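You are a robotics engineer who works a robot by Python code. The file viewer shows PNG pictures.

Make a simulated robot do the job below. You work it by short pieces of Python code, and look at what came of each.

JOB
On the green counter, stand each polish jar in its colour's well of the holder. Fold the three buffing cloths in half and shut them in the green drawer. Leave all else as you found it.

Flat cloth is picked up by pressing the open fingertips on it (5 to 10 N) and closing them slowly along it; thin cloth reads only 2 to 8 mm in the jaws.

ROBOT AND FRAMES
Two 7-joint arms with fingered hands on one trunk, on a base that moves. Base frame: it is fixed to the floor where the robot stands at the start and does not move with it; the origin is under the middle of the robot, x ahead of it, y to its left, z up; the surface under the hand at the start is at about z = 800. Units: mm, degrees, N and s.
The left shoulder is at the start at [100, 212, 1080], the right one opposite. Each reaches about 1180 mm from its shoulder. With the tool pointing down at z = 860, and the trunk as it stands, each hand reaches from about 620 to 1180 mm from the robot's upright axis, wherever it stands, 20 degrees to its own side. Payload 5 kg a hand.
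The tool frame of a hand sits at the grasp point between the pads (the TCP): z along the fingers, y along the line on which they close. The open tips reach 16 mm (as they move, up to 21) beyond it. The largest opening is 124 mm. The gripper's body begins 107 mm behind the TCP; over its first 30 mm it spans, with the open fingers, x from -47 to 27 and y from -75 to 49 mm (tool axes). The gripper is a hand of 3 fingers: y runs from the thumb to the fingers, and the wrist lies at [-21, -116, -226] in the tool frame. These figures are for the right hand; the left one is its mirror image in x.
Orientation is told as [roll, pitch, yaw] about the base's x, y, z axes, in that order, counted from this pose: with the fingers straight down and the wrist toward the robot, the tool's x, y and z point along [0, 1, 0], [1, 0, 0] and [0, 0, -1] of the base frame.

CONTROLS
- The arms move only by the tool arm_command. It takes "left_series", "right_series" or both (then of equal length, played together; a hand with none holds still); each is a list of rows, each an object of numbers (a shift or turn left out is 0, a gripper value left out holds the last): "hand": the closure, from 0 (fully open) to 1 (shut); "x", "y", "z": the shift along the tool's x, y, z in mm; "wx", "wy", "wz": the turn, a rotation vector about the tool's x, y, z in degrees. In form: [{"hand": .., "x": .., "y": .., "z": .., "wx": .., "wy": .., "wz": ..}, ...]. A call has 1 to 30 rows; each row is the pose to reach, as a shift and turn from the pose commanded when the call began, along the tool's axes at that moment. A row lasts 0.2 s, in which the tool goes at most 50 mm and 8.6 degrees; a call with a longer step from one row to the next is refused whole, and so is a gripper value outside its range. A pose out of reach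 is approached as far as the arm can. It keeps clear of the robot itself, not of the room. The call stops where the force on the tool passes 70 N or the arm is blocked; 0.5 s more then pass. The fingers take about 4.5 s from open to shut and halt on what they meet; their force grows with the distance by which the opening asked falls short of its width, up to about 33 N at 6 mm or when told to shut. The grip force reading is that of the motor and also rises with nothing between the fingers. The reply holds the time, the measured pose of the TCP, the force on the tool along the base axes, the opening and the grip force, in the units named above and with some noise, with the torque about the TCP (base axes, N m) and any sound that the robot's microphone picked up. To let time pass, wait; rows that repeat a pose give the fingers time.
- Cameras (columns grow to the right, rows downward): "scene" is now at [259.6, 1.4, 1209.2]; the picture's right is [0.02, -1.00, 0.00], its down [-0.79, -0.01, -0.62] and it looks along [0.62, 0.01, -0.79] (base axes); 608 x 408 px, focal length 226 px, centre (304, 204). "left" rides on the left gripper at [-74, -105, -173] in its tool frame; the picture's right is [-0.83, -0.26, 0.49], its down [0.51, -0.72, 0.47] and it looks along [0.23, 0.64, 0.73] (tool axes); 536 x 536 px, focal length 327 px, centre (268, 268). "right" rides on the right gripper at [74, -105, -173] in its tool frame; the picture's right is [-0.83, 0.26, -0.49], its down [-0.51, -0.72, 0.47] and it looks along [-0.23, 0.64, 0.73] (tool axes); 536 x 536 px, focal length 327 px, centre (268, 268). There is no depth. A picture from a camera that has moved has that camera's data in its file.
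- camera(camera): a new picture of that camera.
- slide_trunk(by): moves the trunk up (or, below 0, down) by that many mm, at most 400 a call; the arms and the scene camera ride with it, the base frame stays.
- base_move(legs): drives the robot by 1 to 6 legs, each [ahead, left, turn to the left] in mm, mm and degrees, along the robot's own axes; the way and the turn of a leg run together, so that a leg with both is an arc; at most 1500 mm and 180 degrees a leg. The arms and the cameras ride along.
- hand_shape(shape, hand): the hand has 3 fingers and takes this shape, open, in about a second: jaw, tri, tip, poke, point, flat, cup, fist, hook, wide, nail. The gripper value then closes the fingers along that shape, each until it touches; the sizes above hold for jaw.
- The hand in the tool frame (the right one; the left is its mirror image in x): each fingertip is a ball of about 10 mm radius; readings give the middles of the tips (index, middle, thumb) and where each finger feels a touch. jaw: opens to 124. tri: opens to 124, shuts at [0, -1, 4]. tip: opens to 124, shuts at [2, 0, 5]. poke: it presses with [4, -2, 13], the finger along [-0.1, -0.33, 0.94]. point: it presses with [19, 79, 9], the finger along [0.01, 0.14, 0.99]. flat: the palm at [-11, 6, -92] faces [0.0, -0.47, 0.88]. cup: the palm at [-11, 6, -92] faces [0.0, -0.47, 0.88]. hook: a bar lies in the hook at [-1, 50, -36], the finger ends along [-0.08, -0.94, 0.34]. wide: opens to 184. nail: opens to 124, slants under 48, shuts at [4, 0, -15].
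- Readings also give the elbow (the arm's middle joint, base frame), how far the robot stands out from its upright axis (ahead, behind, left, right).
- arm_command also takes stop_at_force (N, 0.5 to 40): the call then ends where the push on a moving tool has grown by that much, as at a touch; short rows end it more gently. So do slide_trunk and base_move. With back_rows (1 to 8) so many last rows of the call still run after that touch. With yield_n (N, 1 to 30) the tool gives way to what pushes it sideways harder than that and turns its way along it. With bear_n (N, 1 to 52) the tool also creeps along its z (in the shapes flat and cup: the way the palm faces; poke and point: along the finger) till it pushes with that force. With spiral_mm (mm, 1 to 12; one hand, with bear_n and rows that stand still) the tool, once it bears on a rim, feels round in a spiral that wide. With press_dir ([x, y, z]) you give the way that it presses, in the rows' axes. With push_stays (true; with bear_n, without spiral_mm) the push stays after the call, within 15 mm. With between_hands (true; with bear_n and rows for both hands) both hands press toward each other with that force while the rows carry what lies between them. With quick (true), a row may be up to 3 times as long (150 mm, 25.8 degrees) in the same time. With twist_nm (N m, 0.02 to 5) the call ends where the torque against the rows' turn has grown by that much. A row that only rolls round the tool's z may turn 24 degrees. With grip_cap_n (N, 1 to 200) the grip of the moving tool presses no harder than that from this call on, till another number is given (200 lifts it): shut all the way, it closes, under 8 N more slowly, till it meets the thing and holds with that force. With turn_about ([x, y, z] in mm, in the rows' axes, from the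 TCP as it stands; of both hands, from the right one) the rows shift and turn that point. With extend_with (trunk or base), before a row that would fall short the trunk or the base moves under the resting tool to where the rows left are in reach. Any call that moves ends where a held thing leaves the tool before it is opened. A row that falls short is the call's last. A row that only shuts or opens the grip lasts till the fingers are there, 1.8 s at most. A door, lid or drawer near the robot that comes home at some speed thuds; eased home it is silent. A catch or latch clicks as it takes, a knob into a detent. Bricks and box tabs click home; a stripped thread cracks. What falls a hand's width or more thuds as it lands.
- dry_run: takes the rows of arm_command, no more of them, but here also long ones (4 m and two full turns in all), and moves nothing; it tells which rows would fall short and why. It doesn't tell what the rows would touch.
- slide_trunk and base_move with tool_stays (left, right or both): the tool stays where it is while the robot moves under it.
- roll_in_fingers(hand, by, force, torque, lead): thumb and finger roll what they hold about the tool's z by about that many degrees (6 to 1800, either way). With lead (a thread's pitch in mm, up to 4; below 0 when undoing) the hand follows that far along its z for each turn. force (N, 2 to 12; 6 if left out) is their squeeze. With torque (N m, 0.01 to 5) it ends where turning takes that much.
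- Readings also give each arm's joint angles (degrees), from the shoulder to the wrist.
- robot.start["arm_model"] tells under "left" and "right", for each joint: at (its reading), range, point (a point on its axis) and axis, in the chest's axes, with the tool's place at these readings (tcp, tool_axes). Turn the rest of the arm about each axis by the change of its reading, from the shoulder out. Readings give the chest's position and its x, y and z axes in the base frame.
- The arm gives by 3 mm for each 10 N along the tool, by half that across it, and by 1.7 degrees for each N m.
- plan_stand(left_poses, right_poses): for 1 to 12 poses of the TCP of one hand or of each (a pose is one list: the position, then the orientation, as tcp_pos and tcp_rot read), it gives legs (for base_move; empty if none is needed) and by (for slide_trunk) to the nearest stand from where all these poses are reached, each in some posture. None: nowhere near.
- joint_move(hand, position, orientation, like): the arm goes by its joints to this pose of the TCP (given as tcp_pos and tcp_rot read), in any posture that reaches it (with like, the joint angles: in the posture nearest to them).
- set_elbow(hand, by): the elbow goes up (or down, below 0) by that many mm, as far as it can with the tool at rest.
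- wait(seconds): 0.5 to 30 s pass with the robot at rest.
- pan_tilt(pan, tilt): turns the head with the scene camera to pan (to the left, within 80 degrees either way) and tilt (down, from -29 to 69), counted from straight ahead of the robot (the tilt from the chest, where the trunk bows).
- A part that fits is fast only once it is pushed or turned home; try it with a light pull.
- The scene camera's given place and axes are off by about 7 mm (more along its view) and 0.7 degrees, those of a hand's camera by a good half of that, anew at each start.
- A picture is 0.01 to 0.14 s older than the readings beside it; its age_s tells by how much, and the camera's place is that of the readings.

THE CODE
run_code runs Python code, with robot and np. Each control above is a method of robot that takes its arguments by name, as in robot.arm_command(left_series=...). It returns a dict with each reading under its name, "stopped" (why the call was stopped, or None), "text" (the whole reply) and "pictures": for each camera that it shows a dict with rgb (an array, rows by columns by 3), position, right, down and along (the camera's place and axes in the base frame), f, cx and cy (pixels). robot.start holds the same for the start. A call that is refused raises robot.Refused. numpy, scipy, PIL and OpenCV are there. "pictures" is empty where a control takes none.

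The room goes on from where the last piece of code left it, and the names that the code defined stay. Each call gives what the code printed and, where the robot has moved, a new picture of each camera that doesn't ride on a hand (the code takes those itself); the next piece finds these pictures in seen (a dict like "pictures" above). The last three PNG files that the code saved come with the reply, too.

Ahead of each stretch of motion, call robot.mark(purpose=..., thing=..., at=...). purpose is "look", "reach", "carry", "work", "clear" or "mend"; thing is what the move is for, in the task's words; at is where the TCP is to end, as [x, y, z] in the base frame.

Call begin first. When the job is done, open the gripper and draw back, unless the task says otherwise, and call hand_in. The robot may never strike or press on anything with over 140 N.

Request:
begin()

```text
The code runs in /workdir/runs/start0.
clock: 0.0
left_tcp_pos: [702.1, 320.6, 894.3]
left_tcp_rot: [0.0, -0.3, 0.1]
left_ft_force: [0.0, 0.0, 0.0]
left_torque: [0.0, 0.0, 0.0]
left_finger_gap: 123.5
left_finger_force: 0.0
left_shape: jaw
left_fingertips: [[-9.4, 71.0, 3.6], [15.6, 71.5, 5.3], [0.1, -71.8, 2.5]]
left_joint angles: [72.3, 46.5, -12.7, 123.0, 46.0, -102.6, 32.4]
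left_elbow: [324.9, 553.0, 829.1]
right_tcp_pos: [657.6, -219.9, 917.1]
right_tcp_rot: [0.1, -0.4, 0.0]
right_ft_force: [0.0, 0.0, 0.0]
right_torque: [0.0, 0.0, 0.0]
right_finger_gap: 123.5
right_finger_force: 0.0
right_shape: jaw
right_fingertips: [[8.2, 70.6, 4.2], [-15.8, 71.2, 4.9], [0.5, -72.4, 1.7]]
right_joint angles: [94.5, 56.4, -43.2, 131.4, -125.1, 97.7, -122.6]
right_elbow: [356.1, -596.9, 952.0]
trunk travel left (down, up): [-269.0, 294.0]
robot x, y, heading: [-0.2, 1.1, 0.4]
stands out: [790.0, 300.0, 650.0, 690.0]
chest position: [84.3, -0.1, 1092.6]
chest axes: [[0.8044, 0.0, -0.5941], [0.0, 1.0, 0.0], [0.5941, 0.0, 0.8044]]
head pan, tilt: [1.0, 52.0]
at 0 s; pictures: scene
```

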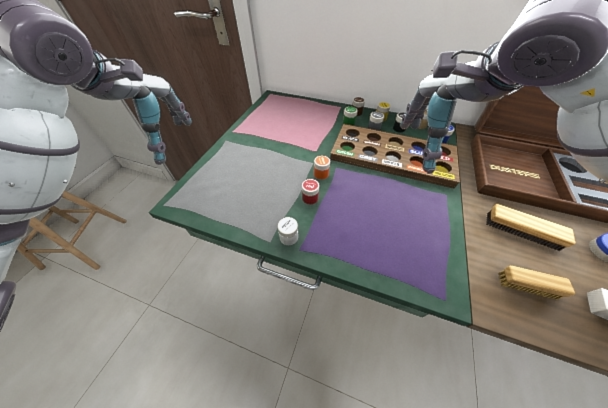

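```python
from PIL import Image
import json
print(robot.start.keys())
print({k:v for k,v in robot.start.items() if k not in ('pictures','text')})
def save(p,name,scale=2,box=None):
    im=Image.fromarray(p['rgb'])
    if box: im=im.crop(box)
    im=im.resize((int(im.width*scale),int(im.height*scale)),Image.LANCZOS)
    im.save(name)
S0=robot.camera(camera='scene')
print(S0.keys())
s0=S0['pictures']['scene']
print({k:v for k,v in s0.items() if k!='rgb'})
save(s0,'s0.png',4,(140,70,480,340))
l0=robot.camera(camera='left')['pictures']['left']
r0=robot.camera(camera='right')['pictures']['right']
save(l0,'l0.png');save(r0,'r0.png')
```

```text
dict_keys(['stopped', 'text', 'clock', 'left_tcp_pos', 'left_tcp_rot', 'left_ft_force', 'left_torque', 'left_finger_gap', 'left_finger_force', 'left_shape', 'left_fingertips', 'left_joint angles', 'left_elbow', 'right_tcp_pos', 'right_tcp_rot', 'right_ft_force', 'right_torque', 'right_finger_gap', 'right_finger_force', 'right_shape', 'right_fingertips', 'right_joint angles', 'right_elbow', 'trunk travel left (down, up)', 'robot x, y, heading', 'stands out', 'chest position', 'chest axes', 'head pan, tilt', 'pictures', 'arm_model'])
{'stopped': None, 'clock': 0.0, 'left_tcp_pos': [702.1, 320.6, 894.3], 'left_tcp_rot': [0.0, -0.3, 0.1], 'left_ft_force': [0.0, 0.0, 0.0], 'left_torque': [0.0, 0.0, 0.0], 'left_finger_gap': 123.5, 'left_finger_force': 0.0, 'left_shape': 'jaw', 'left_fingertips': [[-9.4, 71.0, 3.6], [15.6, 71.5, 5.3], [0.1, -71.8, 2.5]], 'left_joint angles': [72.3, 46.5, -12.7, 123.0, 46.0, -102.6, 32.4], 'left_elbow': [324.9, 553.0, 829.1], 'right_tcp_pos': [657.6, -219.9, 917.1], 'right_tcp_rot': [0.1, -0.4, 0.0], 'right_ft_force': [0.0, 0.0, 0.0], 'right_torque': [0.0, 0.0, 0.0], 'right_finger_gap': 123.5, 'right_finger_force':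 0.0, 'right_shape': 'jaw', 'right_fingertips': [[8.2, 70.6, 4.2], [-15.8, 71.2, 4.9], [0.5, -72.4, 1.7]], 'right_joint angles': [94.5, 56.4, -43.2, 131.4, -125.1, 97.7, -122.6], 'right_elbow': [356.1, -596.9, 952.0], 'trunk travel left (down, up)': [-269.0, 294.0], 'robot x, y, heading': [-0.2, 1.1, 0.4], 'stands out': [790.0, 300.0, 650.0, 690.0], 'chest position': [84.3, -0.1, 1092.6], 'chest axes': [[0.8044, 0.0, -0.5941], [0.0, 1.0, 0.0], [0.5941, 0.0, 0.8044]], 'head pan, tilt': [1.0, 52.0], 'arm_model': {'left': {'at': [72.27, 46.52, -12.72, 122.96, 45.95, -102.65, 32.4], 'range': [[-66.0, 170.0], [-23.0, 147.0], [-147.0, 147.0], [2.0, 144.0], [-164.0, 164.0], [-115.0, 115.0], [-172.0, 172.0]], 'point': [[20.0, 127.9, 0.0], [20.0, 211.7, 0.0], [114.1, 315.9, -30.1], [349.7, 553.4, -68.6], [381.0, 498.6, 62.8], [387.1, 341.9, 318.9], [439.9, 341.9, 303.5]], 'axis': [[0.0, -1.0, 0.0], [0.3045, 0.0, 0.9525], [-0.6554, -0.7257, 0.2095], [0.6072, -0.6712, -0.4252], [-0.0202, 0.5219, -0.8528], [-0.1487, -0.845, -0.5137], [-0.9603, -0.0007, 0.2791]], 'slides': [False, False, False, False, False, False, False], 'tcp': [614.9, 320.6, 207.7], 'tool_axes': [[-0.001, 1.0, -0.001], [0.8008, 0.0014, 0.5989], [0.5989, -0.0002, -0.8008]]}, 'right': {'at': [94.48, 56.42, -43.18, 131.38, -125.13, 97.68, -122.59], 'range': [[-66.0, 170.0], [-23.0, 147.0], [-147.0, 147.0], [2.0, 144.0], [-164.0, 164.0], [-115.0, 115.0], [-172.0, 172.0]], 'point': [[20.0, -128.0, 0.0], [20.0, -211.7, 0.0], [99.1, -331.3, 6.2], [302.2, -596.7, 48.4], [331.9, -492.2, 145.6], [337.6, -241.5, 310.8], [390.5, -241.5, 295.5]], 'axis': [[0.0, -1.0, 0.0], [0.0781, 0.0, -0.9969], [0.5514, -0.8331, 0.0432], [-0.6591, -0.4033, 0.6348], [0.0192, 0.8347, 0.5503], [-0.2357, 0.5387, -0.8089], [0.9603, 0.0015, -0.2788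]], 'slides': [False, False, False, False, False, False, False], 'tcp': [565.4, -219.8, 199.7], 'tool_axes': [[-0.0014, 1.0, 0.0005], [0.8006, 0.0008, 0.5992], [0.5992, 0.0013, -0.8006]]}}}
dict_keys(['stopped', 'text', 'taken', 'pictures'])
{'position': array([ 259.6,    1.4, 1209.2]), 'right': array([ 0.0168, -0.9999,  0.    ]), 'down': array([-0.7875, -0.0132, -0.6161]), 'along': array([ 0.6161,  0.0103, -0.7876]), 'f': 226.3, 'cx': 304.0, 'cy': 204.0, 'age_s': 0.044}
at 0 s; pictures: s0.png, l0.png, r0.png
```

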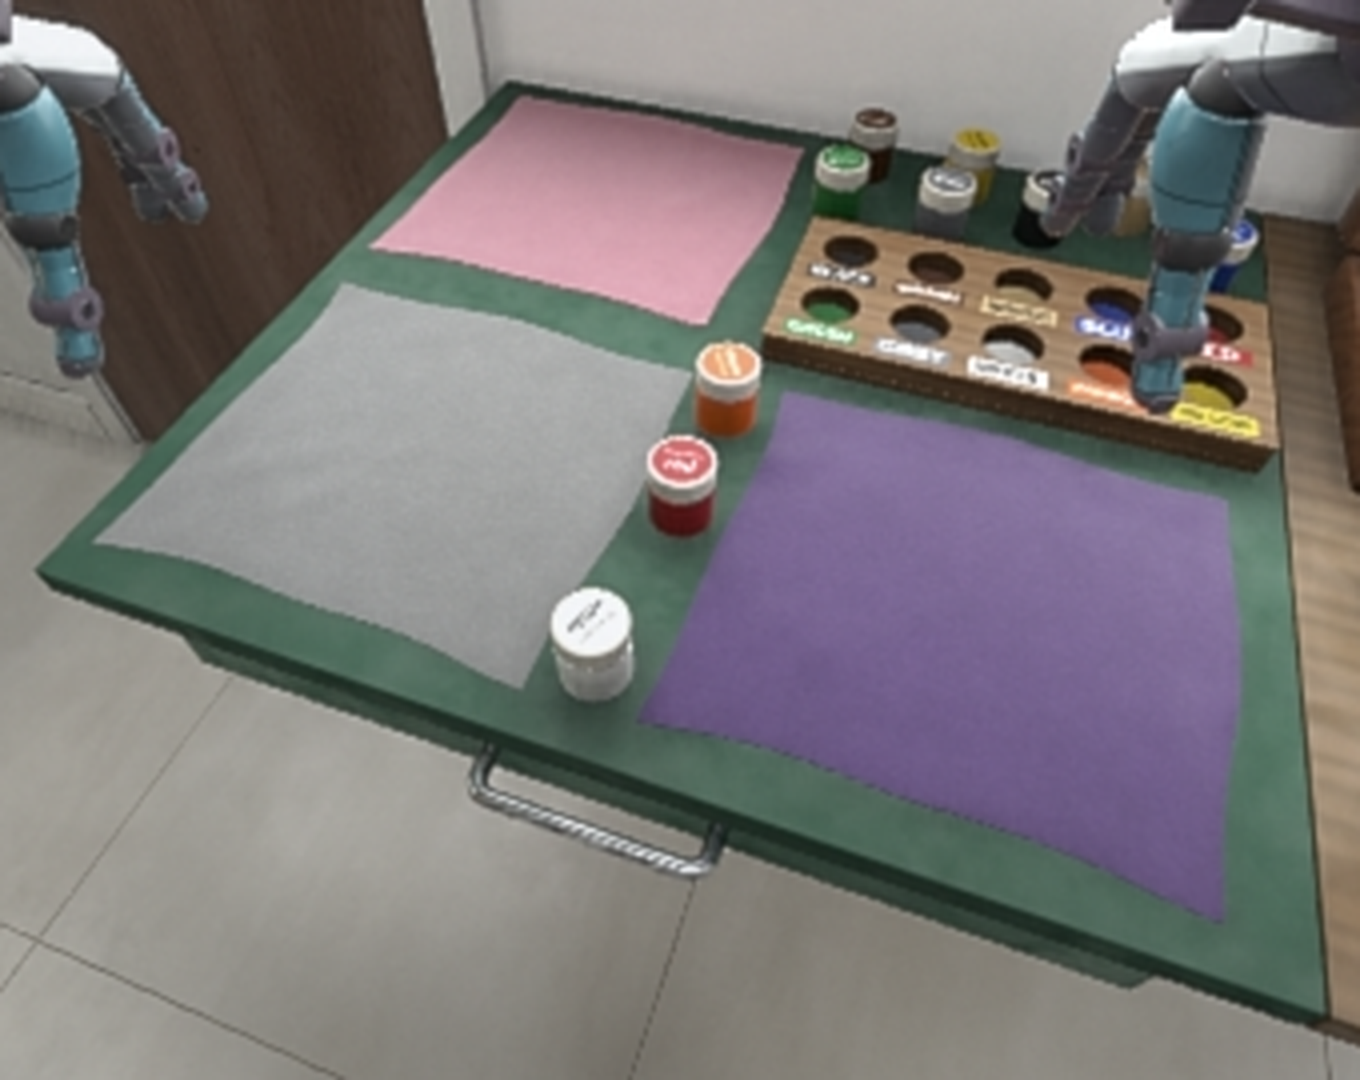

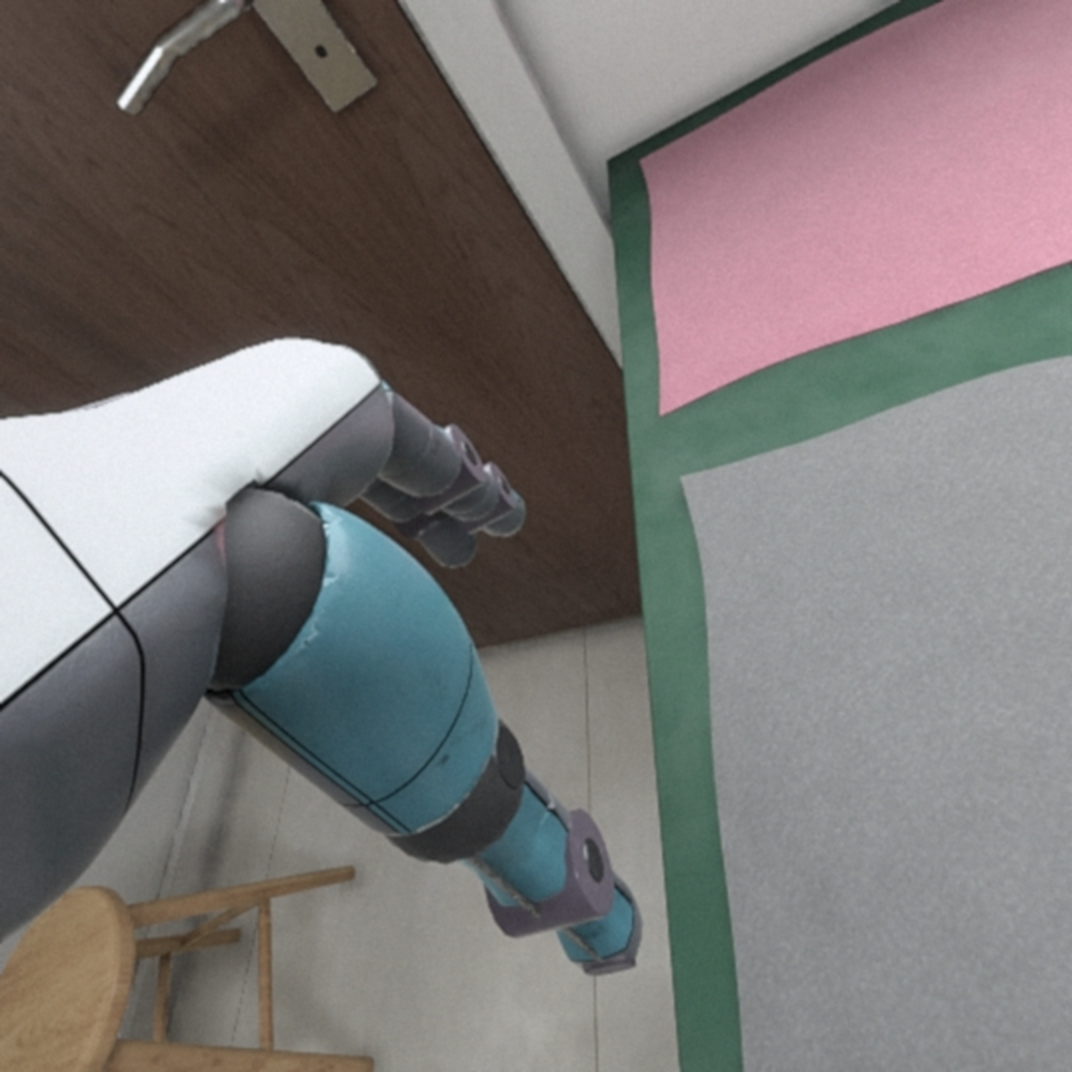

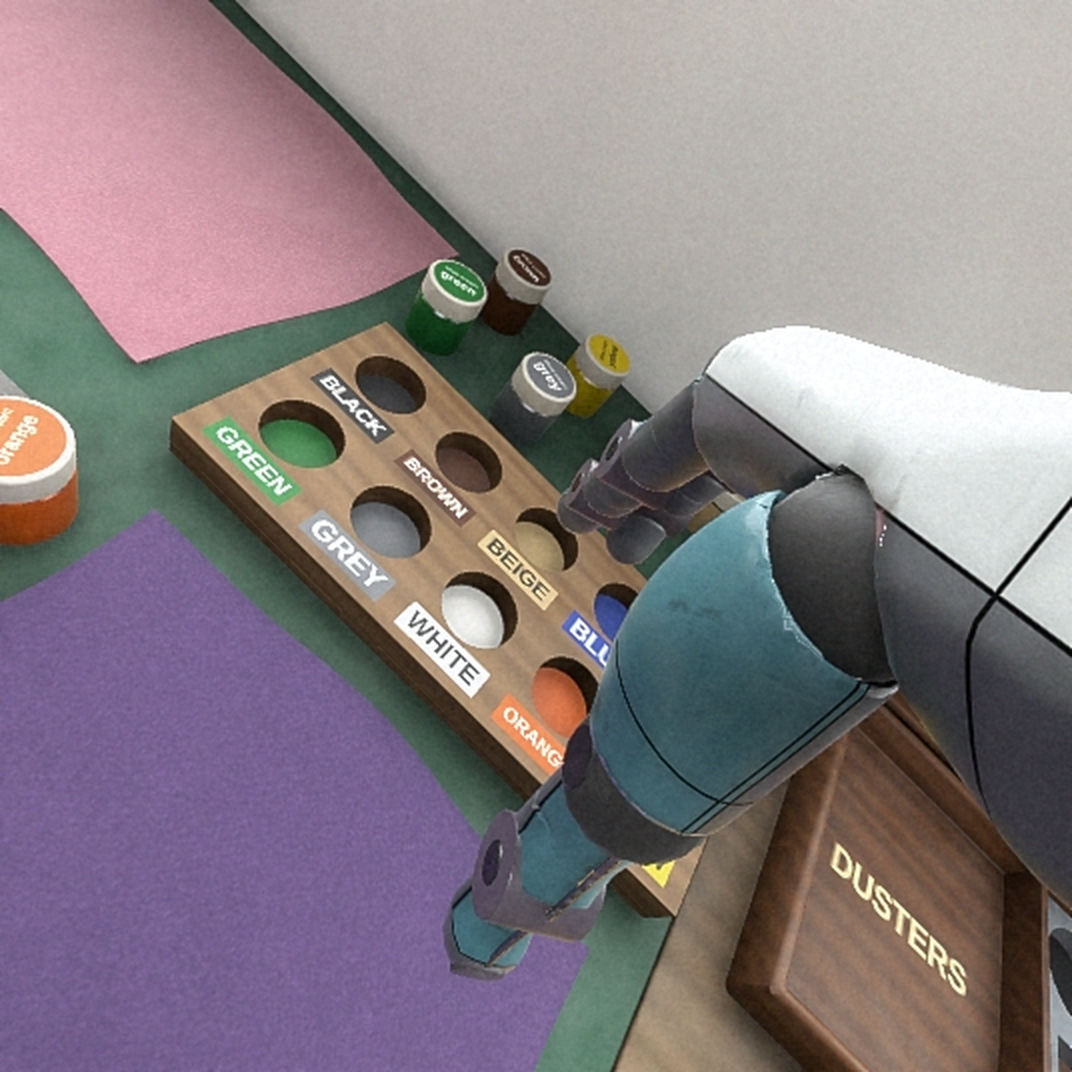

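```python
import cv2
from PIL import ImageDraw
def ray(p,u,v):
    d=np.array(p['along'])+(u-p['cx'])/p['f']*np.array(p['right'])+(v-p['cy'])/p['f']*np.array(p['down'])
    return np.array(p['position'],float),d
def hit(p,u,v,z):
    o,d=ray(p,u,v); t=(z-o[2])/d[2]; return o+t*d
def proj(p,X):
    X=np.asarray(X,float)-np.array(p['position'])
    zz=X@np.array(p['along'])
    return np.stack([p['cx']+p['f']*(X@np.array(p['right']))/zz,p['cy']+p['f']*(X@np.array(p['down']))/zz],-1)
def tri(obs):
    A=np.zeros((3,3));b=np.zeros(3)
    for p,u,v in obs:
        o,d=ray(p,u,v); d=d/np.linalg.norm(d); M=np.eye(3)-np.outer(d,d);A+=M;b+=M@o
    X=np.linalg.solve(A,b)
    res=[]
    for p,u,v in obs:
        o,d=ray(p,u,v); d=d/np.linalg.norm(d); res.append(np.linalg.norm((np.eye(3)-np.outer(d,d))@(X-o)))
    return X,res
def ortho(p,z,x0,x1,y0,y1,s=1.0,name=None,grid=50):
    xs=x1-np.arange(int((x1-x0)*s))/s; ys=y1-np.arange(int((y1-y0)*s))/s
    XX,YY=np.meshgrid(xs,ys,indexing='ij')
    P=np.stack([XX,YY,np.full_like(XX,z)],-1)
    uv=proj(p,P).astype(np.float32)
    zz=(P-np.array(p['position']))@np.array(p['along'])
    im=cv2.remap(p['rgb'],uv[...,0]-0.5,uv[...,1]-0.5,cv2.INTER_CUBIC)
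    im[zz<=0]=0
    I=Image.fromarray(im)
    if grid:
        d=ImageDraw.Draw(I,'RGBA')
        for x in np.arange(np.ceil(x0/grid)*grid,x1,grid):
            d.line([(0,(x1-x)*s),(I.width,(x1-x)*s)],fill=(255,255,0,70)); d.text((2,(x1-x)*s),str(int(x)),fill=(255,255,0,255))
        for y in np.arange(np.ceil(y0/grid)*grid,y1,grid):
            d.line([((y1-y)*s,0),((y1-y)*s,I.height)],fill=(255,255,0,70)); d.text(((y1-y)*s+2,2),str(int(y)),fill=(255,255,0,255))
    if name: I.save(name)
    return im
ortho(s0,800,250,1250,-750,500,1.1,'o.png');
ortho(r0,800,500,1200,-600,200,1.5,'o2.png');
# triangulate a few points
def sp(x,y): return (s0,140+x/4,70+y/4)
def rp(x,y): return (r0,x/2,y/2)
def lp(x,y): return (l0,x/2,y/2)
print('pink nr corner',tri([sp(706,325),rp(137,362)]))
print('pink far right',tri([sp(803,147),rp(459,256)]))
print('purple far left',tri([sp(781,393),rp(155,511)]))
print('pink near left',tri([sp(369,246),lp(661,415)]))
print('grey far left',tri([sp(341,284),lp(681,477)]))
print('counter far left',tri([sp(510,82),lp(609,160)]))
print('holder fl top',tri([sp(765,328),rp(171,417)]))
print('holder bl top',tri([sp(815,217),rp(386,321)]))
print('green lid',tri([sp(843,158),rp(460,281)]))
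print('grey lid',tri([sp(949,181),rp(548,376)]))
print('brown lid',tri([sp(875,120),rp(529,268)]))
print('yellow lid',tri([sp(977,139),rp(609,354)]))
print('orange lid',tri([sp(729,362),rp(17,437)]))
```

```text
pink nr corner (array([755.4159918 , -22.58410623, 814.2411576 ]), [np.float64(3.530960623669974), np.float64(3.5309606236698414)])
pink far right (array([ 972.56698612, -106.93930985,  821.9261538 ]), [np.float64(1.9609096650078883), np.float64(1.960909665007785)])
purple far left (array([698.24913507, -70.16309614, 805.02549044]), [np.float64(3.4467024796091765), np.float64(3.4467024796091223)])
pink near left (array([876.93208981, 239.40115299, 785.81440537]), [np.float64(1.1688093305852314), np.float64(1.1688093305851597)])
grey far left (array([825.15240529, 248.34638739, 788.93929044]), [np.float64(0.2112726434329314), np.float64(0.21127264343288032)])
counter far left (array([1175.9265054 ,  162.98691991,  777.1356227 ]), [np.float64(2.5804384787188157), np.float64(2.580438478719053)])
holder fl top (array([722.0838562 , -58.54094365, 838.49995063]), [np.float64(3.079057597246867), np.float64(3.079057597246856)])
holder bl top (array([ 844.66422554, -101.35782635,  841.21638336]), [np.float64(4.009335655147371), np.float64(4.009335655147313)])
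green lid (array([ 882.43886865, -122.46066181,  864.51861242]), [np.float64(3.3146777174323327), np.float64(3.3146777174323057)])
grey lid (array([ 852.43056632, -191.87860385,  865.70998934]), [np.float64(4.470568367203032), np.float64(4.470568367202888)])
brown lid (array([ 930.04190583, -151.37487817,  868.58015601]), [np.float64(3.451081971335459), np.float64(3.45108197133558)])
yellow lid (array([ 894.73096606, -218.4094947 ,  873.53062779]), [np.float64(3.940367451606704), np.float64(3.940367451606829)])
orange lid (array([673.96233849, -33.17691665, 851.79066969]), [np.float64(3.047244925903556), np.float64(3.0472449259035517)])
at 0 s; pictures: o.png, o2.png
```

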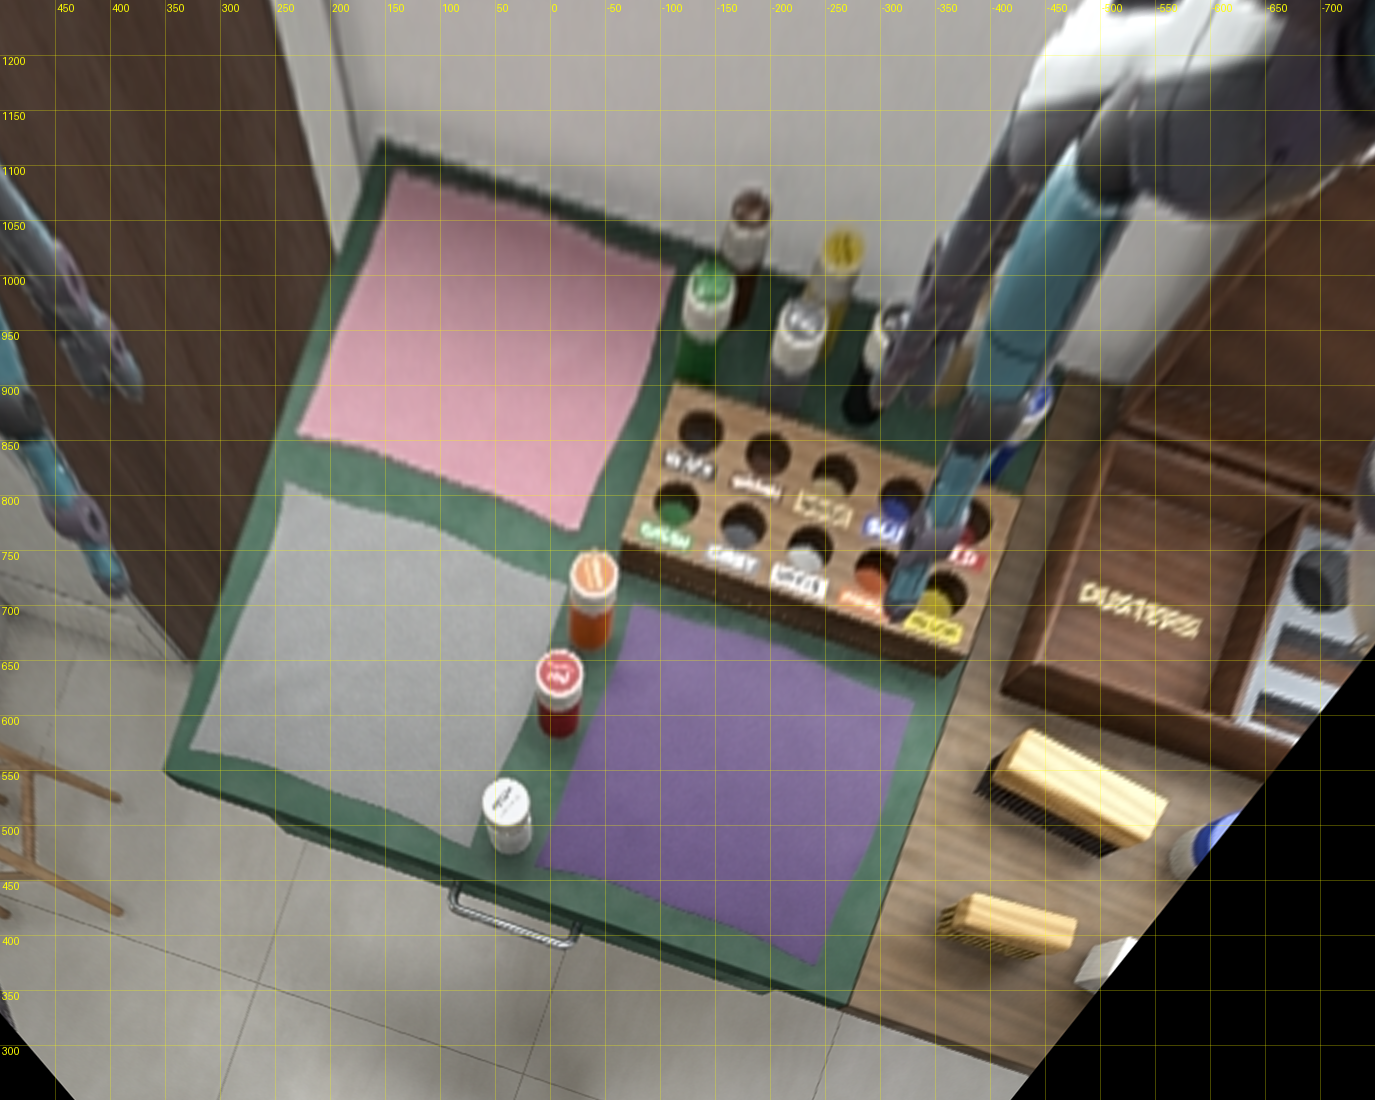

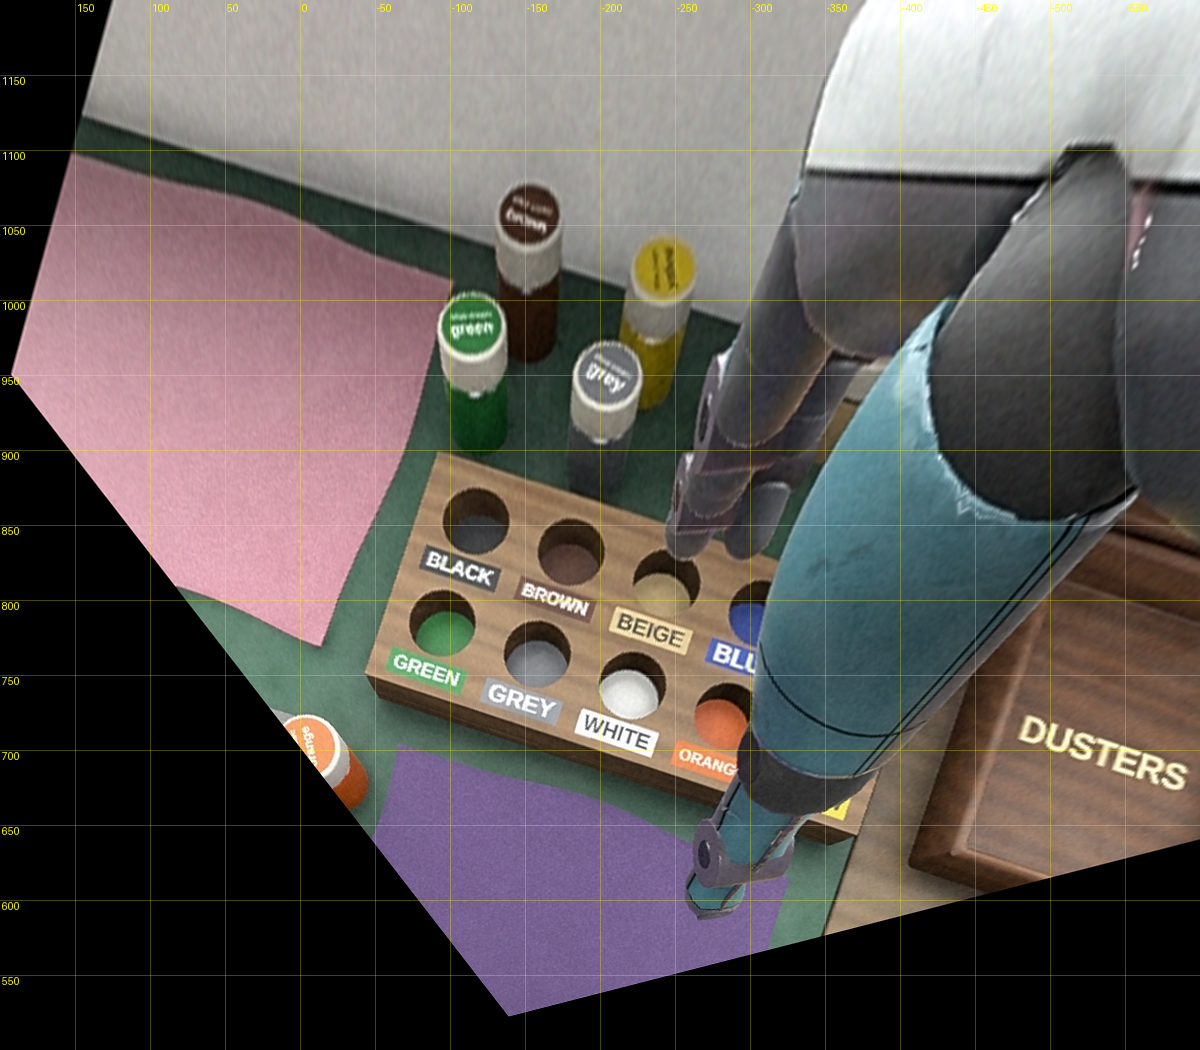

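```python
from scipy.spatial.transform import Rotation as Rot
from scipy.optimize import least_squares
R0=np.array([[0,1,0],[1,0,0],[0,0,-1]],float).T
def rpy2R(r): return Rot.from_euler('xyz',r,degrees=True).as_matrix()@R0
def R2rpy(R): return Rot.from_matrix(R@R0.T).as_euler('xyz',degrees=True)
AM=robot.start['arm_model']
def fk_chest(h,q,full=False):
    m=AM[h]; T=np.eye(4); pts=[]
    for i in range(7):
        a=np.array(m['axis'][i]);a=a/np.linalg.norm(a);p=np.array(m['point'][i])
        pts.append(T[:3,:3]@p+T[:3,3])
        R=Rot.from_rotvec(a*np.radians(q[i]-m['at'][i])).as_matrix()
        M=np.eye(4);M[:3,:3]=R;M[:3,3]=p-R@p
        T=T@M
    P=T[:3,:3]@np.array(m['tcp'])+T[:3,3]; R=T[:3,:3]@np.array(m['tool_axes']).T
    return (P,R,pts) if full else (P,R)
cp=np.array(robot.start['chest position']);cA=np.array(robot.start['chest axes']).T
for h in('left','right'):
    P,R,pts=fk_chest(h,AM[h]['at'],True); print(cp+cA@P,R2rpy(cA@R)); print(np.round([cp+cA@p for p in pts]))
for nm,uv in dict(f1=(44,268),f2=(100,267),f3=(124,222),wallfloor=(175,180),wc=(120,165)).items(): print(nm,hit(s0,*uv,0))
for nm,uv in dict(fl=(38,572),fr=(1328,1018),bl=(510,82),br=(1262,215)).items(): print(nm,hit(*sp(*uv),800))
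for z in (780,760,740,720):
    print(z,[np.round(hit(*sp(*uv),z)) for uv in [(478,792),(705,870),(490,750),(722,830),(205,660),(1135,987)]])
save(s0,'s1.png',8,(230,225,350,305))
```

```text
[702.32013 320.5     894.36179] [-0.01199504 -0.34376563  0.08020842]
[[ 100.  128. 1081.]
 [ 100.  212. 1081.]
 [ 158.  316. 1001.]
 [ 325.  553.  830.]
 [ 428.  498.  917.]
 [ 585.  342. 1119.]
 [ 618.  342. 1075.]]
[ 657.74953 -219.9      917.33454] [ 0.07244665 -0.36443245  0.04644597]
[[ 100. -128. 1081.]
 [ 100. -212. 1081.]
 [ 168. -331. 1039.]
 [ 356. -597.  952.]
 [ 438. -492. 1013.]
 [ 541. -242. 1142.]
 [ 574. -242. 1098.]]
f1 [ 729.89005382 1453.90079998    0.        ]
f2 [ 740.85354618 1146.14617473    0.        ]
f3 [1040.24075638 1164.3049291     0.        ]
wallfloor [1414.85863914  975.24669417    0.        ]
wc [1569.47454258 1466.39869245    0.        ]
fl [548.47852578 350.29917698 800.        ]
fr [ 336.34642343 -269.66085279  800.        ]
bl [1121.74518752  153.75618802  800.        ]
br [ 911.45585413 -469.12924948  800.        ]
780 [array([434.,  92., 780.]), array([398., -19., 780.]), array([456.,  89., 780.]), array([417., -28., 780.]), array([506., 251., 780.]), array([ 351., -205.,  780.])]
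760 [array([442.,  96., 760.]), array([404., -20., 760.]), array([465.,  93., 760.]), array([424., -29., 760.]), array([517., 262., 760.]), array([ 355., -214.,  760.])]
740 [array([450., 101., 740.]), array([411., -21., 740.]), array([474.,  97., 740.]), array([431., -30., 740.]), array([529., 274., 740.]), array([ 359., -224.,  740.])]
720 [array([458., 105., 720.]), array([417., -22., 720.]), array([483., 101., 720.]), array([439., -32., 720.]), array([540., 286., 720.]), array([ 364., -233.,  720.])]
at 0 s; pictures: s1.png
```

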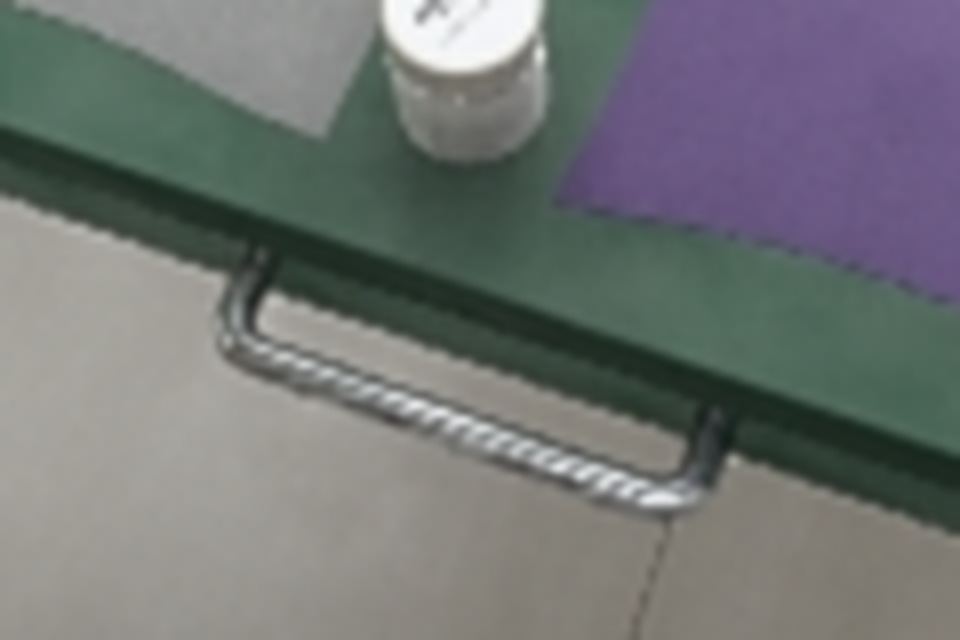

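```python
TH=-18.85
Uc=np.array([np.cos(np.radians(TH)),np.sin(np.radians(TH)),0]);Vc=np.array([-Uc[1],Uc[0],0]);Oc=np.array([442.4,40.3,0])
def C(u,v,z): return Oc+u*Uc+v*Vc+np.array([0,0,z])
def toC(P): P=np.asarray(P,float)-Oc; return np.stack([P@Uc,P@Vc,P[...,2]],-1)
print('robot',toC([0,0,0]))
for nm,uv in dict(green=(843,158),grey=(949,181),brown=(875,120),yellow=(977,139),orange=(729,362),red=(683,460),white=(592,620),black=(1048,183),blue=(1238,232)).items(): print(nm,np.round(toC(hit(*sp(*uv),850))))
for nm,uv in dict(black=(851,251),brown=(936,268),beige=(1022,285),blue=(1114,305),red=(1212,325),green=(830,304),grey=(920,324),white=(1013,345),orange=(1110,366),yellow=(1213,388)).items(): print('well',nm,np.round(toC(hit(*sp(*uv),822))))
for nm,L in dict(pink=[(369,246),(706,325),(803,147),(522,98)],grey=[(92,542),(524,688),(691,373),(341,284)],purple=[(638,720),(1223,921),(1229,502),(781,393)]).items(): print(nm,[np.round(toC(hit(*sp(*uv),801))[:2]) for uv in L])
def pose(u,v,z,yaw=0,pitch=0): return [*C(u,v,z),0,pitch,TH+yaw]
print(robot.plan_stand(right_poses=[pose(560,0,845),pose(560,-300,845),pose(330,0,845),pose(330,-280,845),pose(50,0,845)]))
print(robot.plan_stand(right_poses=[pose(560,0,845),pose(560,-300,845),pose(330,0,845),pose(330,-280,845),pose(150,0,845)]))
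print(robot.plan_stand(right_poses=[pose(560,0,845),pose(560,-300,845),pose(330,0,845),pose(330,-280,845)]))
print(robot.plan_stand(left_poses=[pose(50,0,845),pose(330,-150,845),pose(400,-280,845)]))
```

```text
robot [-405.65246244 -181.07437621    0.        ]
green [489. -11. 850.]
grey [484. -90. 850.]
brown [553. -22. 850.]
yellow [ 551. -101.  850.]
orange [242.   3. 850.]
red [158.   3. 850.]
white [ 47.  11. 850.]
black [ 506. -158.  850.]
blue [ 487. -285.  850.]
well black [418. -37. 822.]
well brown [418. -98. 822.]
well beige [ 419. -157.  822.]
well blue [ 417. -218.  822.]
well red [ 417. -280.  822.]
well green [353. -37. 822.]
well grey [352. -98. 822.]
well white [ 352. -158.  822.]
well orange [ 352. -219.  822.]
well yellow [ 352. -280.  822.]
pink [array([330., 314.]), array([328.,  43.]), array([584.,  37.]), array([580., 302.])]
grey [array([ 27., 313.]), array([26., 42.]), array([278.,  37.]), array([282., 309.])]
purple [array([ 28., -18.]), array([  25., -288.]), array([ 279., -297.]), array([279., -24.])]
{'stopped': None, 'text': 'legs: []\nby: -100.0', 'legs': [], 'by': -100.0, 'pictures': {}}
{'stopped': None, 'text': 'legs: []\nby: -100.0', 'legs': [], 'by': -100.0, 'pictures': {}}
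{'stopped': None, 'text': 'legs: []\nby: -100.0', 'legs': [], 'by': -100.0, 'pictures': {}}
{'stopped': None, 'text': 'legs: [[-75.0, -150.0, 0.0]]\nby: 0.0', 'legs': [[-75.0, -150.0, 0.0]], 'by': 0.0, 'pictures': {}}
at 0 s; pictures: scene
```

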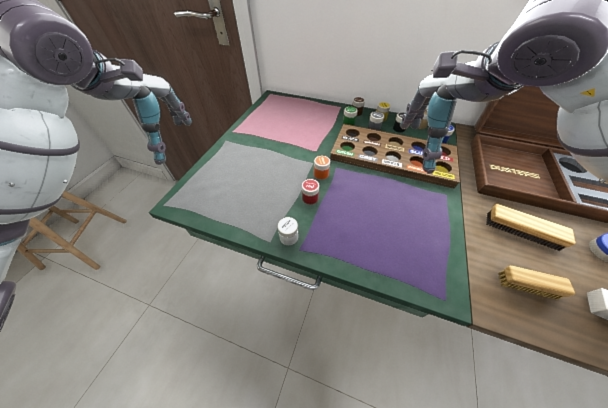

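```python
def rodr(a,t):
    K=np.array([[0,-a[2],a[1]],[a[2],0,-a[0]],[-a[1],a[0],0]]);return np.eye(3)+np.sin(t)*K+(1-np.cos(t))*K@K
_AX={h:[np.array(a)/np.linalg.norm(a) for a in AM[h]['axis']] for h in AM}
def fkj(h,q):
    m=AM[h]; R=np.eye(3);t=np.zeros(3);ps=[];ax=[]
    for i in range(7):
        a=_AX[h][i];p=np.array(m['point'][i])
        ps.append(R@p+t);ax.append(R@a)
        Ri=rodr(a,np.radians(q[i]-m['at'][i])); t=t+R@(p-Ri@p); R=R@Ri
    P=R@np.array(m['tcp'])+t; Rt=R@np.array(m['tool_axes']).T
    J=np.array([np.r_[np.cross(a,P-p),a*300] for a,p in zip(ax,ps)]).T
    return P,Rt,J,ps
def ik(h,P,R,q0,it=150):
    rg=np.array(AM[h]['range']);q=np.array(q0,float);mid=rg.mean(1);hw=(rg[:,1]-rg[:,0])/2
    for k in range(it):
        p,r,J,ps=fkj(h,q)
        e=np.r_[P-p,300*Rot.from_matrix(R@r.T).as_rotvec()]
        Jp=J.T@np.linalg.inv(J@J.T+100*np.eye(6))
        s=(q-mid)/hw; g=-(s**9)/hw*30 if k<it-15 else 0*s
        dq=Jp@e+(np.eye(7)-Jp@J)@g
        n=np.abs(dq).max()
        if n>0.2: dq*=0.2/n
        q=np.clip(q+np.degrees(dq),rg[:,0],rg[:,1])
    p,r,J,ps=fkj(h,q); e=np.r_[P-p,300*Rot.from_matrix(R@r.T).as_rotvec()]
    return q,np.linalg.norm(e),np.minimum(q-rg[:,0],rg[:,1]-q).min(),ps
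def test(h,x,y,z,rpy,dz=0,q0=None):
    P=cA.T@(np.array([x,y,z])-cp-[0,0,dz]);R=cA.T@rpy2R(rpy)
    q,e,m,ps=ik(h,P,R,AM[h]['at'] if q0 is None else q0,80)
    return q,e,m,cp+[0,0,dz]+cA@ps[3]
for h in ('right','left'):
  sg=1 if h=='left' else -1
  for dz in (0,150):
    print(h,'dz',dz)
    for x in (400,500,600,700,850,1000,1100):
        s=''
        for y in (-100,0,130,300):
            q,e,m,el=test(h,x,sg*y,830,[0,0,0],dz); s+=f' | y{y} e{e:4.0f} m{m:3.0f} elz{el[2]:5.0f}'
        print(x,s)
```

```text
right dz 0
400  | y-100 e  13 m  0 elz 1239 | y0 e 126 m  0 elz 1221 | y130 e 234 m  0 elz 1050 | y300 e 248 m  0 elz 1231
500  | y-100 e   0 m  7 elz 1201 | y0 e  16 m  0 elz 1171 | y130 e  89 m  0 elz 1079 | y300 e  74 m  0 elz 1081
600  | y-100 e   0 m 18 elz 1161 | y0 e   0 m 10 elz 1129 | y130 e   0 m  5 elz 1052 | y300 e   0 m  6 elz 1010
700  | y-100 e   0 m 30 elz 1126 | y0 e   0 m 24 elz 1096 | y130 e   0 m 19 elz 1039 | y300 e   0 m 20 elz  999
850  | y-100 e   0 m 39 elz 1089 | y0 e   0 m 37 elz 1070 | y130 e   0 m 37 elz 1039 | y300 e   0 m 38 elz 1018
1000  | y-100 e   0 m 31 elz 1076 | y0 e   0 m 41 elz 1069 | y130 e   0 m 40 elz 1058 | y300 e   0 m 27 elz 1057
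1100  | y-100 e  10 m 13 elz 1064 | y0 e   0 m 26 elz 1067 | y130 e   0 m 23 elz 1067 | y300 e   0 m  9 elz 1067
right dz 150
400  | y-100 e   0 m  4 elz 1270 | y0 e  54 m  0 elz 1251 | y130 e 145 m  0 elz 1163 | y300 e 134 m  0 elz 1242
500  | y-100 e   0 m 12 elz 1245 | y0 e   0 m  4 elz 1206 | y130 e  23 m  0 elz 1111 | y300 e   5 m  0 elz 1154
600  | y-100 e   0 m 22 elz 1214 | y0 e   0 m 15 elz 1181 | y130 e   0 m 10 elz 1105 | y300 e   0 m 11 elz 1104
700  | y-100 e   0 m 26 elz 1193 | y0 e   0 m 22 elz 1165 | y130 e   0 m 18 elz 1111 | y300 e   0 m 23 elz 1094
850  | y-100 e   0 m 31 elz 1175 | y0 e   0 m 28 elz 1159 | y130 e   0 m 27 elz 1130 | y300 e   0 m 32 elz 1116
1000  | y-100 e   0 m 28 elz 1158 | y0 e   0 m 39 elz 1156 | y130 e   0 m 39 elz 1149 | y300 e   0 m 30 elz 1151
1100  | y-100 e  27 m 14 elz 1131 | y0 e   0 m 14 elz 1139 | y130 e   0 m 22 elz 1143 | y300 e   0 m  5 elz 1143
left dz 0
400  | y-100 e  13 m  0 elz 1224 | y0 e 125 m  0 elz 1207 | y130 e 229 m  0 elz 1020 | y300 e 199 m  0 elz  904
500  | y-100 e   0 m  7 elz 1188 | y0 e  16 m  0 elz 1159 | y130 e  88 m  0 elz 1055 | y300 e  71 m  0 elz 1013
600  | y-100 e   0 m 18 elz 1142 | y0 e   0 m 10 elz 1107 | y130 e   0 m  5 elz 1016 | y300 e   0 m  6 elz  947
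700  | y-100 e   0 m 27 elz 1078 | y0 e   0 m 24 elz 1042 | y130 e   0 m 19 elz  976 | y300 e   0 m 20 elz  921
850  | y-100 e   0 m 26 elz  959 | y0 e   0 m 26 elz  943 | y130 e   0 m 28 elz  918 | y300 e   0 m 32 elz  893
1000  | y-100 e   0 m 26 elz  953 | y0 e   0 m 33 elz  922 | y130 e   0 m 34 elz  904 | y300 e   0 m 36 elz  899
1100  | y-100 e   9 m 10 elz 1054 | y0 e   0 m 22 elz 1006 | y130 e   0 m 32 elz  971 | y300 e   0 m 37 elz  971
left dz 150
400  | y-100 e   0 m  4 elz  777 | y0 e  49 m  0 elz  776 | y130 e 135 m  0 elz  875 | y300 e 122 m  0 elz  983
500  | y-100 e   0 m  9 elz  758 | y0 e   0 m  4 elz  924 | y130 e  21 m  0 elz  933 | y300 e   5 m  0 elz  977
600  | y-100 e   0 m 14 elz  990 | y0 e   0 m 15 elz  964 | y130 e   0 m 10 elz  941 | y300 e   0 m 11 elz  958
700  | y-100 e   0 m 19 elz  955 | y0 e   0 m 22 elz  943 | y130 e   0 m 23 elz  933 | y300 e   0 m 24 elz  941
850  | y-100 e   0 m 29 elz  952 | y0 e   0 m 30 elz  935 | y130 e   0 m 33 elz  929 | y300 e   0 m 39 elz  935
1000  | y-100 e   0 m 24 elz 1029 | y0 e   0 m 32 elz  993 | y130 e   0 m 40 elz  974 | y300 e   0 m 47 elz  976
1100  | y-100 e  25 m 10 elz 1124 | y0 e   0 m 14 elz 1119 | y130 e   0 m 29 elz 1068 | y300 e   0 m 28 elz 1073
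at 0 s; pictures: none, as the robot has not moved
```

```python
LOG=[];PICS=[]
ST=dict(robot.start)
def upd(r,show=True,hands=('left','right')):
    global ST
    ST.update({k:v for k,v in r.items() if k not in('pictures',)})
    LOG.append({k:v for k,v in r.items() if k not in('pictures',)})
    if show:
        print('t',r.get('clock'),'stopped:',r['stopped'])
        for h in hands:
            if h+'_tcp_pos' in r:
                print(' ',h,'C',np.round(toC(r[h+'_tcp_pos']),1),'rot',r[h+'_tcp_rot'],'F',r[h+'_ft_force'],'gap',r[h+'_finger_gap'],'gf',r[h+'_finger_force'],'q',r[h+'_joint angles'])
        ex={k:v for k,v in r.items() if k not in robot.start and k not in('pictures',)}
        if ex: print('  extra',ex)
    return r
def cam(n,tag=''):
    p=robot.camera(camera=n)['pictures'][n]; p=dict(p); p['name']=n; p['tag']=tag
    if n!='scene': p['tcp']=np.array(ST[n+'_tcp_pos']);p['rot']=np.array(ST[n+'_tcp_rot']);p['q']=ST[n+'_joint angles']
    p['base']=ST['robot x, y, heading']
    PICS.append(p); return p
for p,n in((s0,'scene'),(l0,'left'),(r0,'right')): p['name']=n;p['tag']='start';PICS.append(p)
def leg_to(x,y,hd):
    x0,y0,h0=ST['robot x, y, heading']; a=np.radians(h0)
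    D=np.array([[np.cos(a),np.sin(a)],[-np.sin(a),np.cos(a)]])@np.array([x-x0,y-y0]); t=np.radians(hd-h0)
    if abs(t)>1e-4: D=np.linalg.solve(np.array([[np.sin(t)/t,-(1-np.cos(t))/t],[(1-np.cos(t))/t,np.sin(t)/t]]),D)
    return [float(D[0]),float(D[1]),float(hd-h0)]
B=C(-540,0,0); leg=leg_to(B[0],B[1],TH); print(leg)
robot.mark(purpose='reach',thing='polish jars on the green counter',at=[float(x) for x in C(118,-220,917)])
r=upd(robot.base_move(legs=[leg])); print(r['text'])
s1=cam('scene');r1=cam('right');l1=cam('left')
save(s1,'s.png',4,(150,70,460,290));save(r1,'r.png');save(l1,'l.png')
```

```text
[-102.28756182183378, 200.87794309481313, -19.25]
t 2.7 stopped: None
  left C [168.3 309.7 894.3] rot [0.0, -0.4, -19.6] F [-0.5, 0.2, -0.1] gap 123.5 gf 0.1 q [72.3, 46.5, -12.7, 123.0, 46.0, -102.7, 32.4]
  right C [ 116.5 -230.1  917.4] rot [0.1, -0.4, -19.6] F [0.0, -0.1, 0.0] gap 123.5 gf 0.1 q [94.5, 56.4, -43.2, 131.4, -125.1, 97.7, -122.6]
clock: 2.7
left_tcp_pos: [701.7, 279.0, 894.3]
left_tcp_rot: [0.0, -0.4, -19.6]
left_ft_force: [-0.5, 0.2, -0.1]
left_torque: [-0.03, -0.09, 0.02]
left_finger_gap: 123.5
left_finger_force: 0.1
left_shape: jaw
left_fingertips: [[-9.4, 71.0, 3.6], [15.6, 71.5, 5.3], [0.1, -71.8, 2.5]]
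left_joint angles: [72.3, 46.5, -12.7, 123.0, 46.0, -102.7, 32.4]
left_elbow: [425.0, 624.8, 829.9]
right_tcp_pos: [478.3, -215.1, 917.4]
right_tcp_rot: [0.1, -0.4, -19.6]
right_ft_force: [0.0, -0.1, 0.0]
right_torque: [0.02, -0.01, 0.01]
right_finger_gap: 123.5
right_finger_force: 0.1
right_shape: jaw
right_fingertips: [[8.2, 70.6, 4.2], [-15.8, 71.2, 4.9], [0.5, -72.4, 1.7]]
right_joint angles: [94.5, 56.4, -43.2, 131.4, -125.1, 97.7, -122.6]
right_elbow: [68.0, -469.2, 952.0]
trunk travel left (down, up): [-269.0, 294.0]
robot x, y, heading: [-62.6, 214.7, -19.6]
stands out: [790.0, 300.0, 650.0, 690.0]
chest position: [11.9, 184.8, 1092.3]
chest axes: [[0.7578, -0.2705, -0.5938], [0.336, 0.9419, -0.0003], [0.5594, -0.1993, 0.8046]]
head pan, tilt: [1.0, 52.0]
at 3 s; pictures: scene, s.png, r.png, l.png
```

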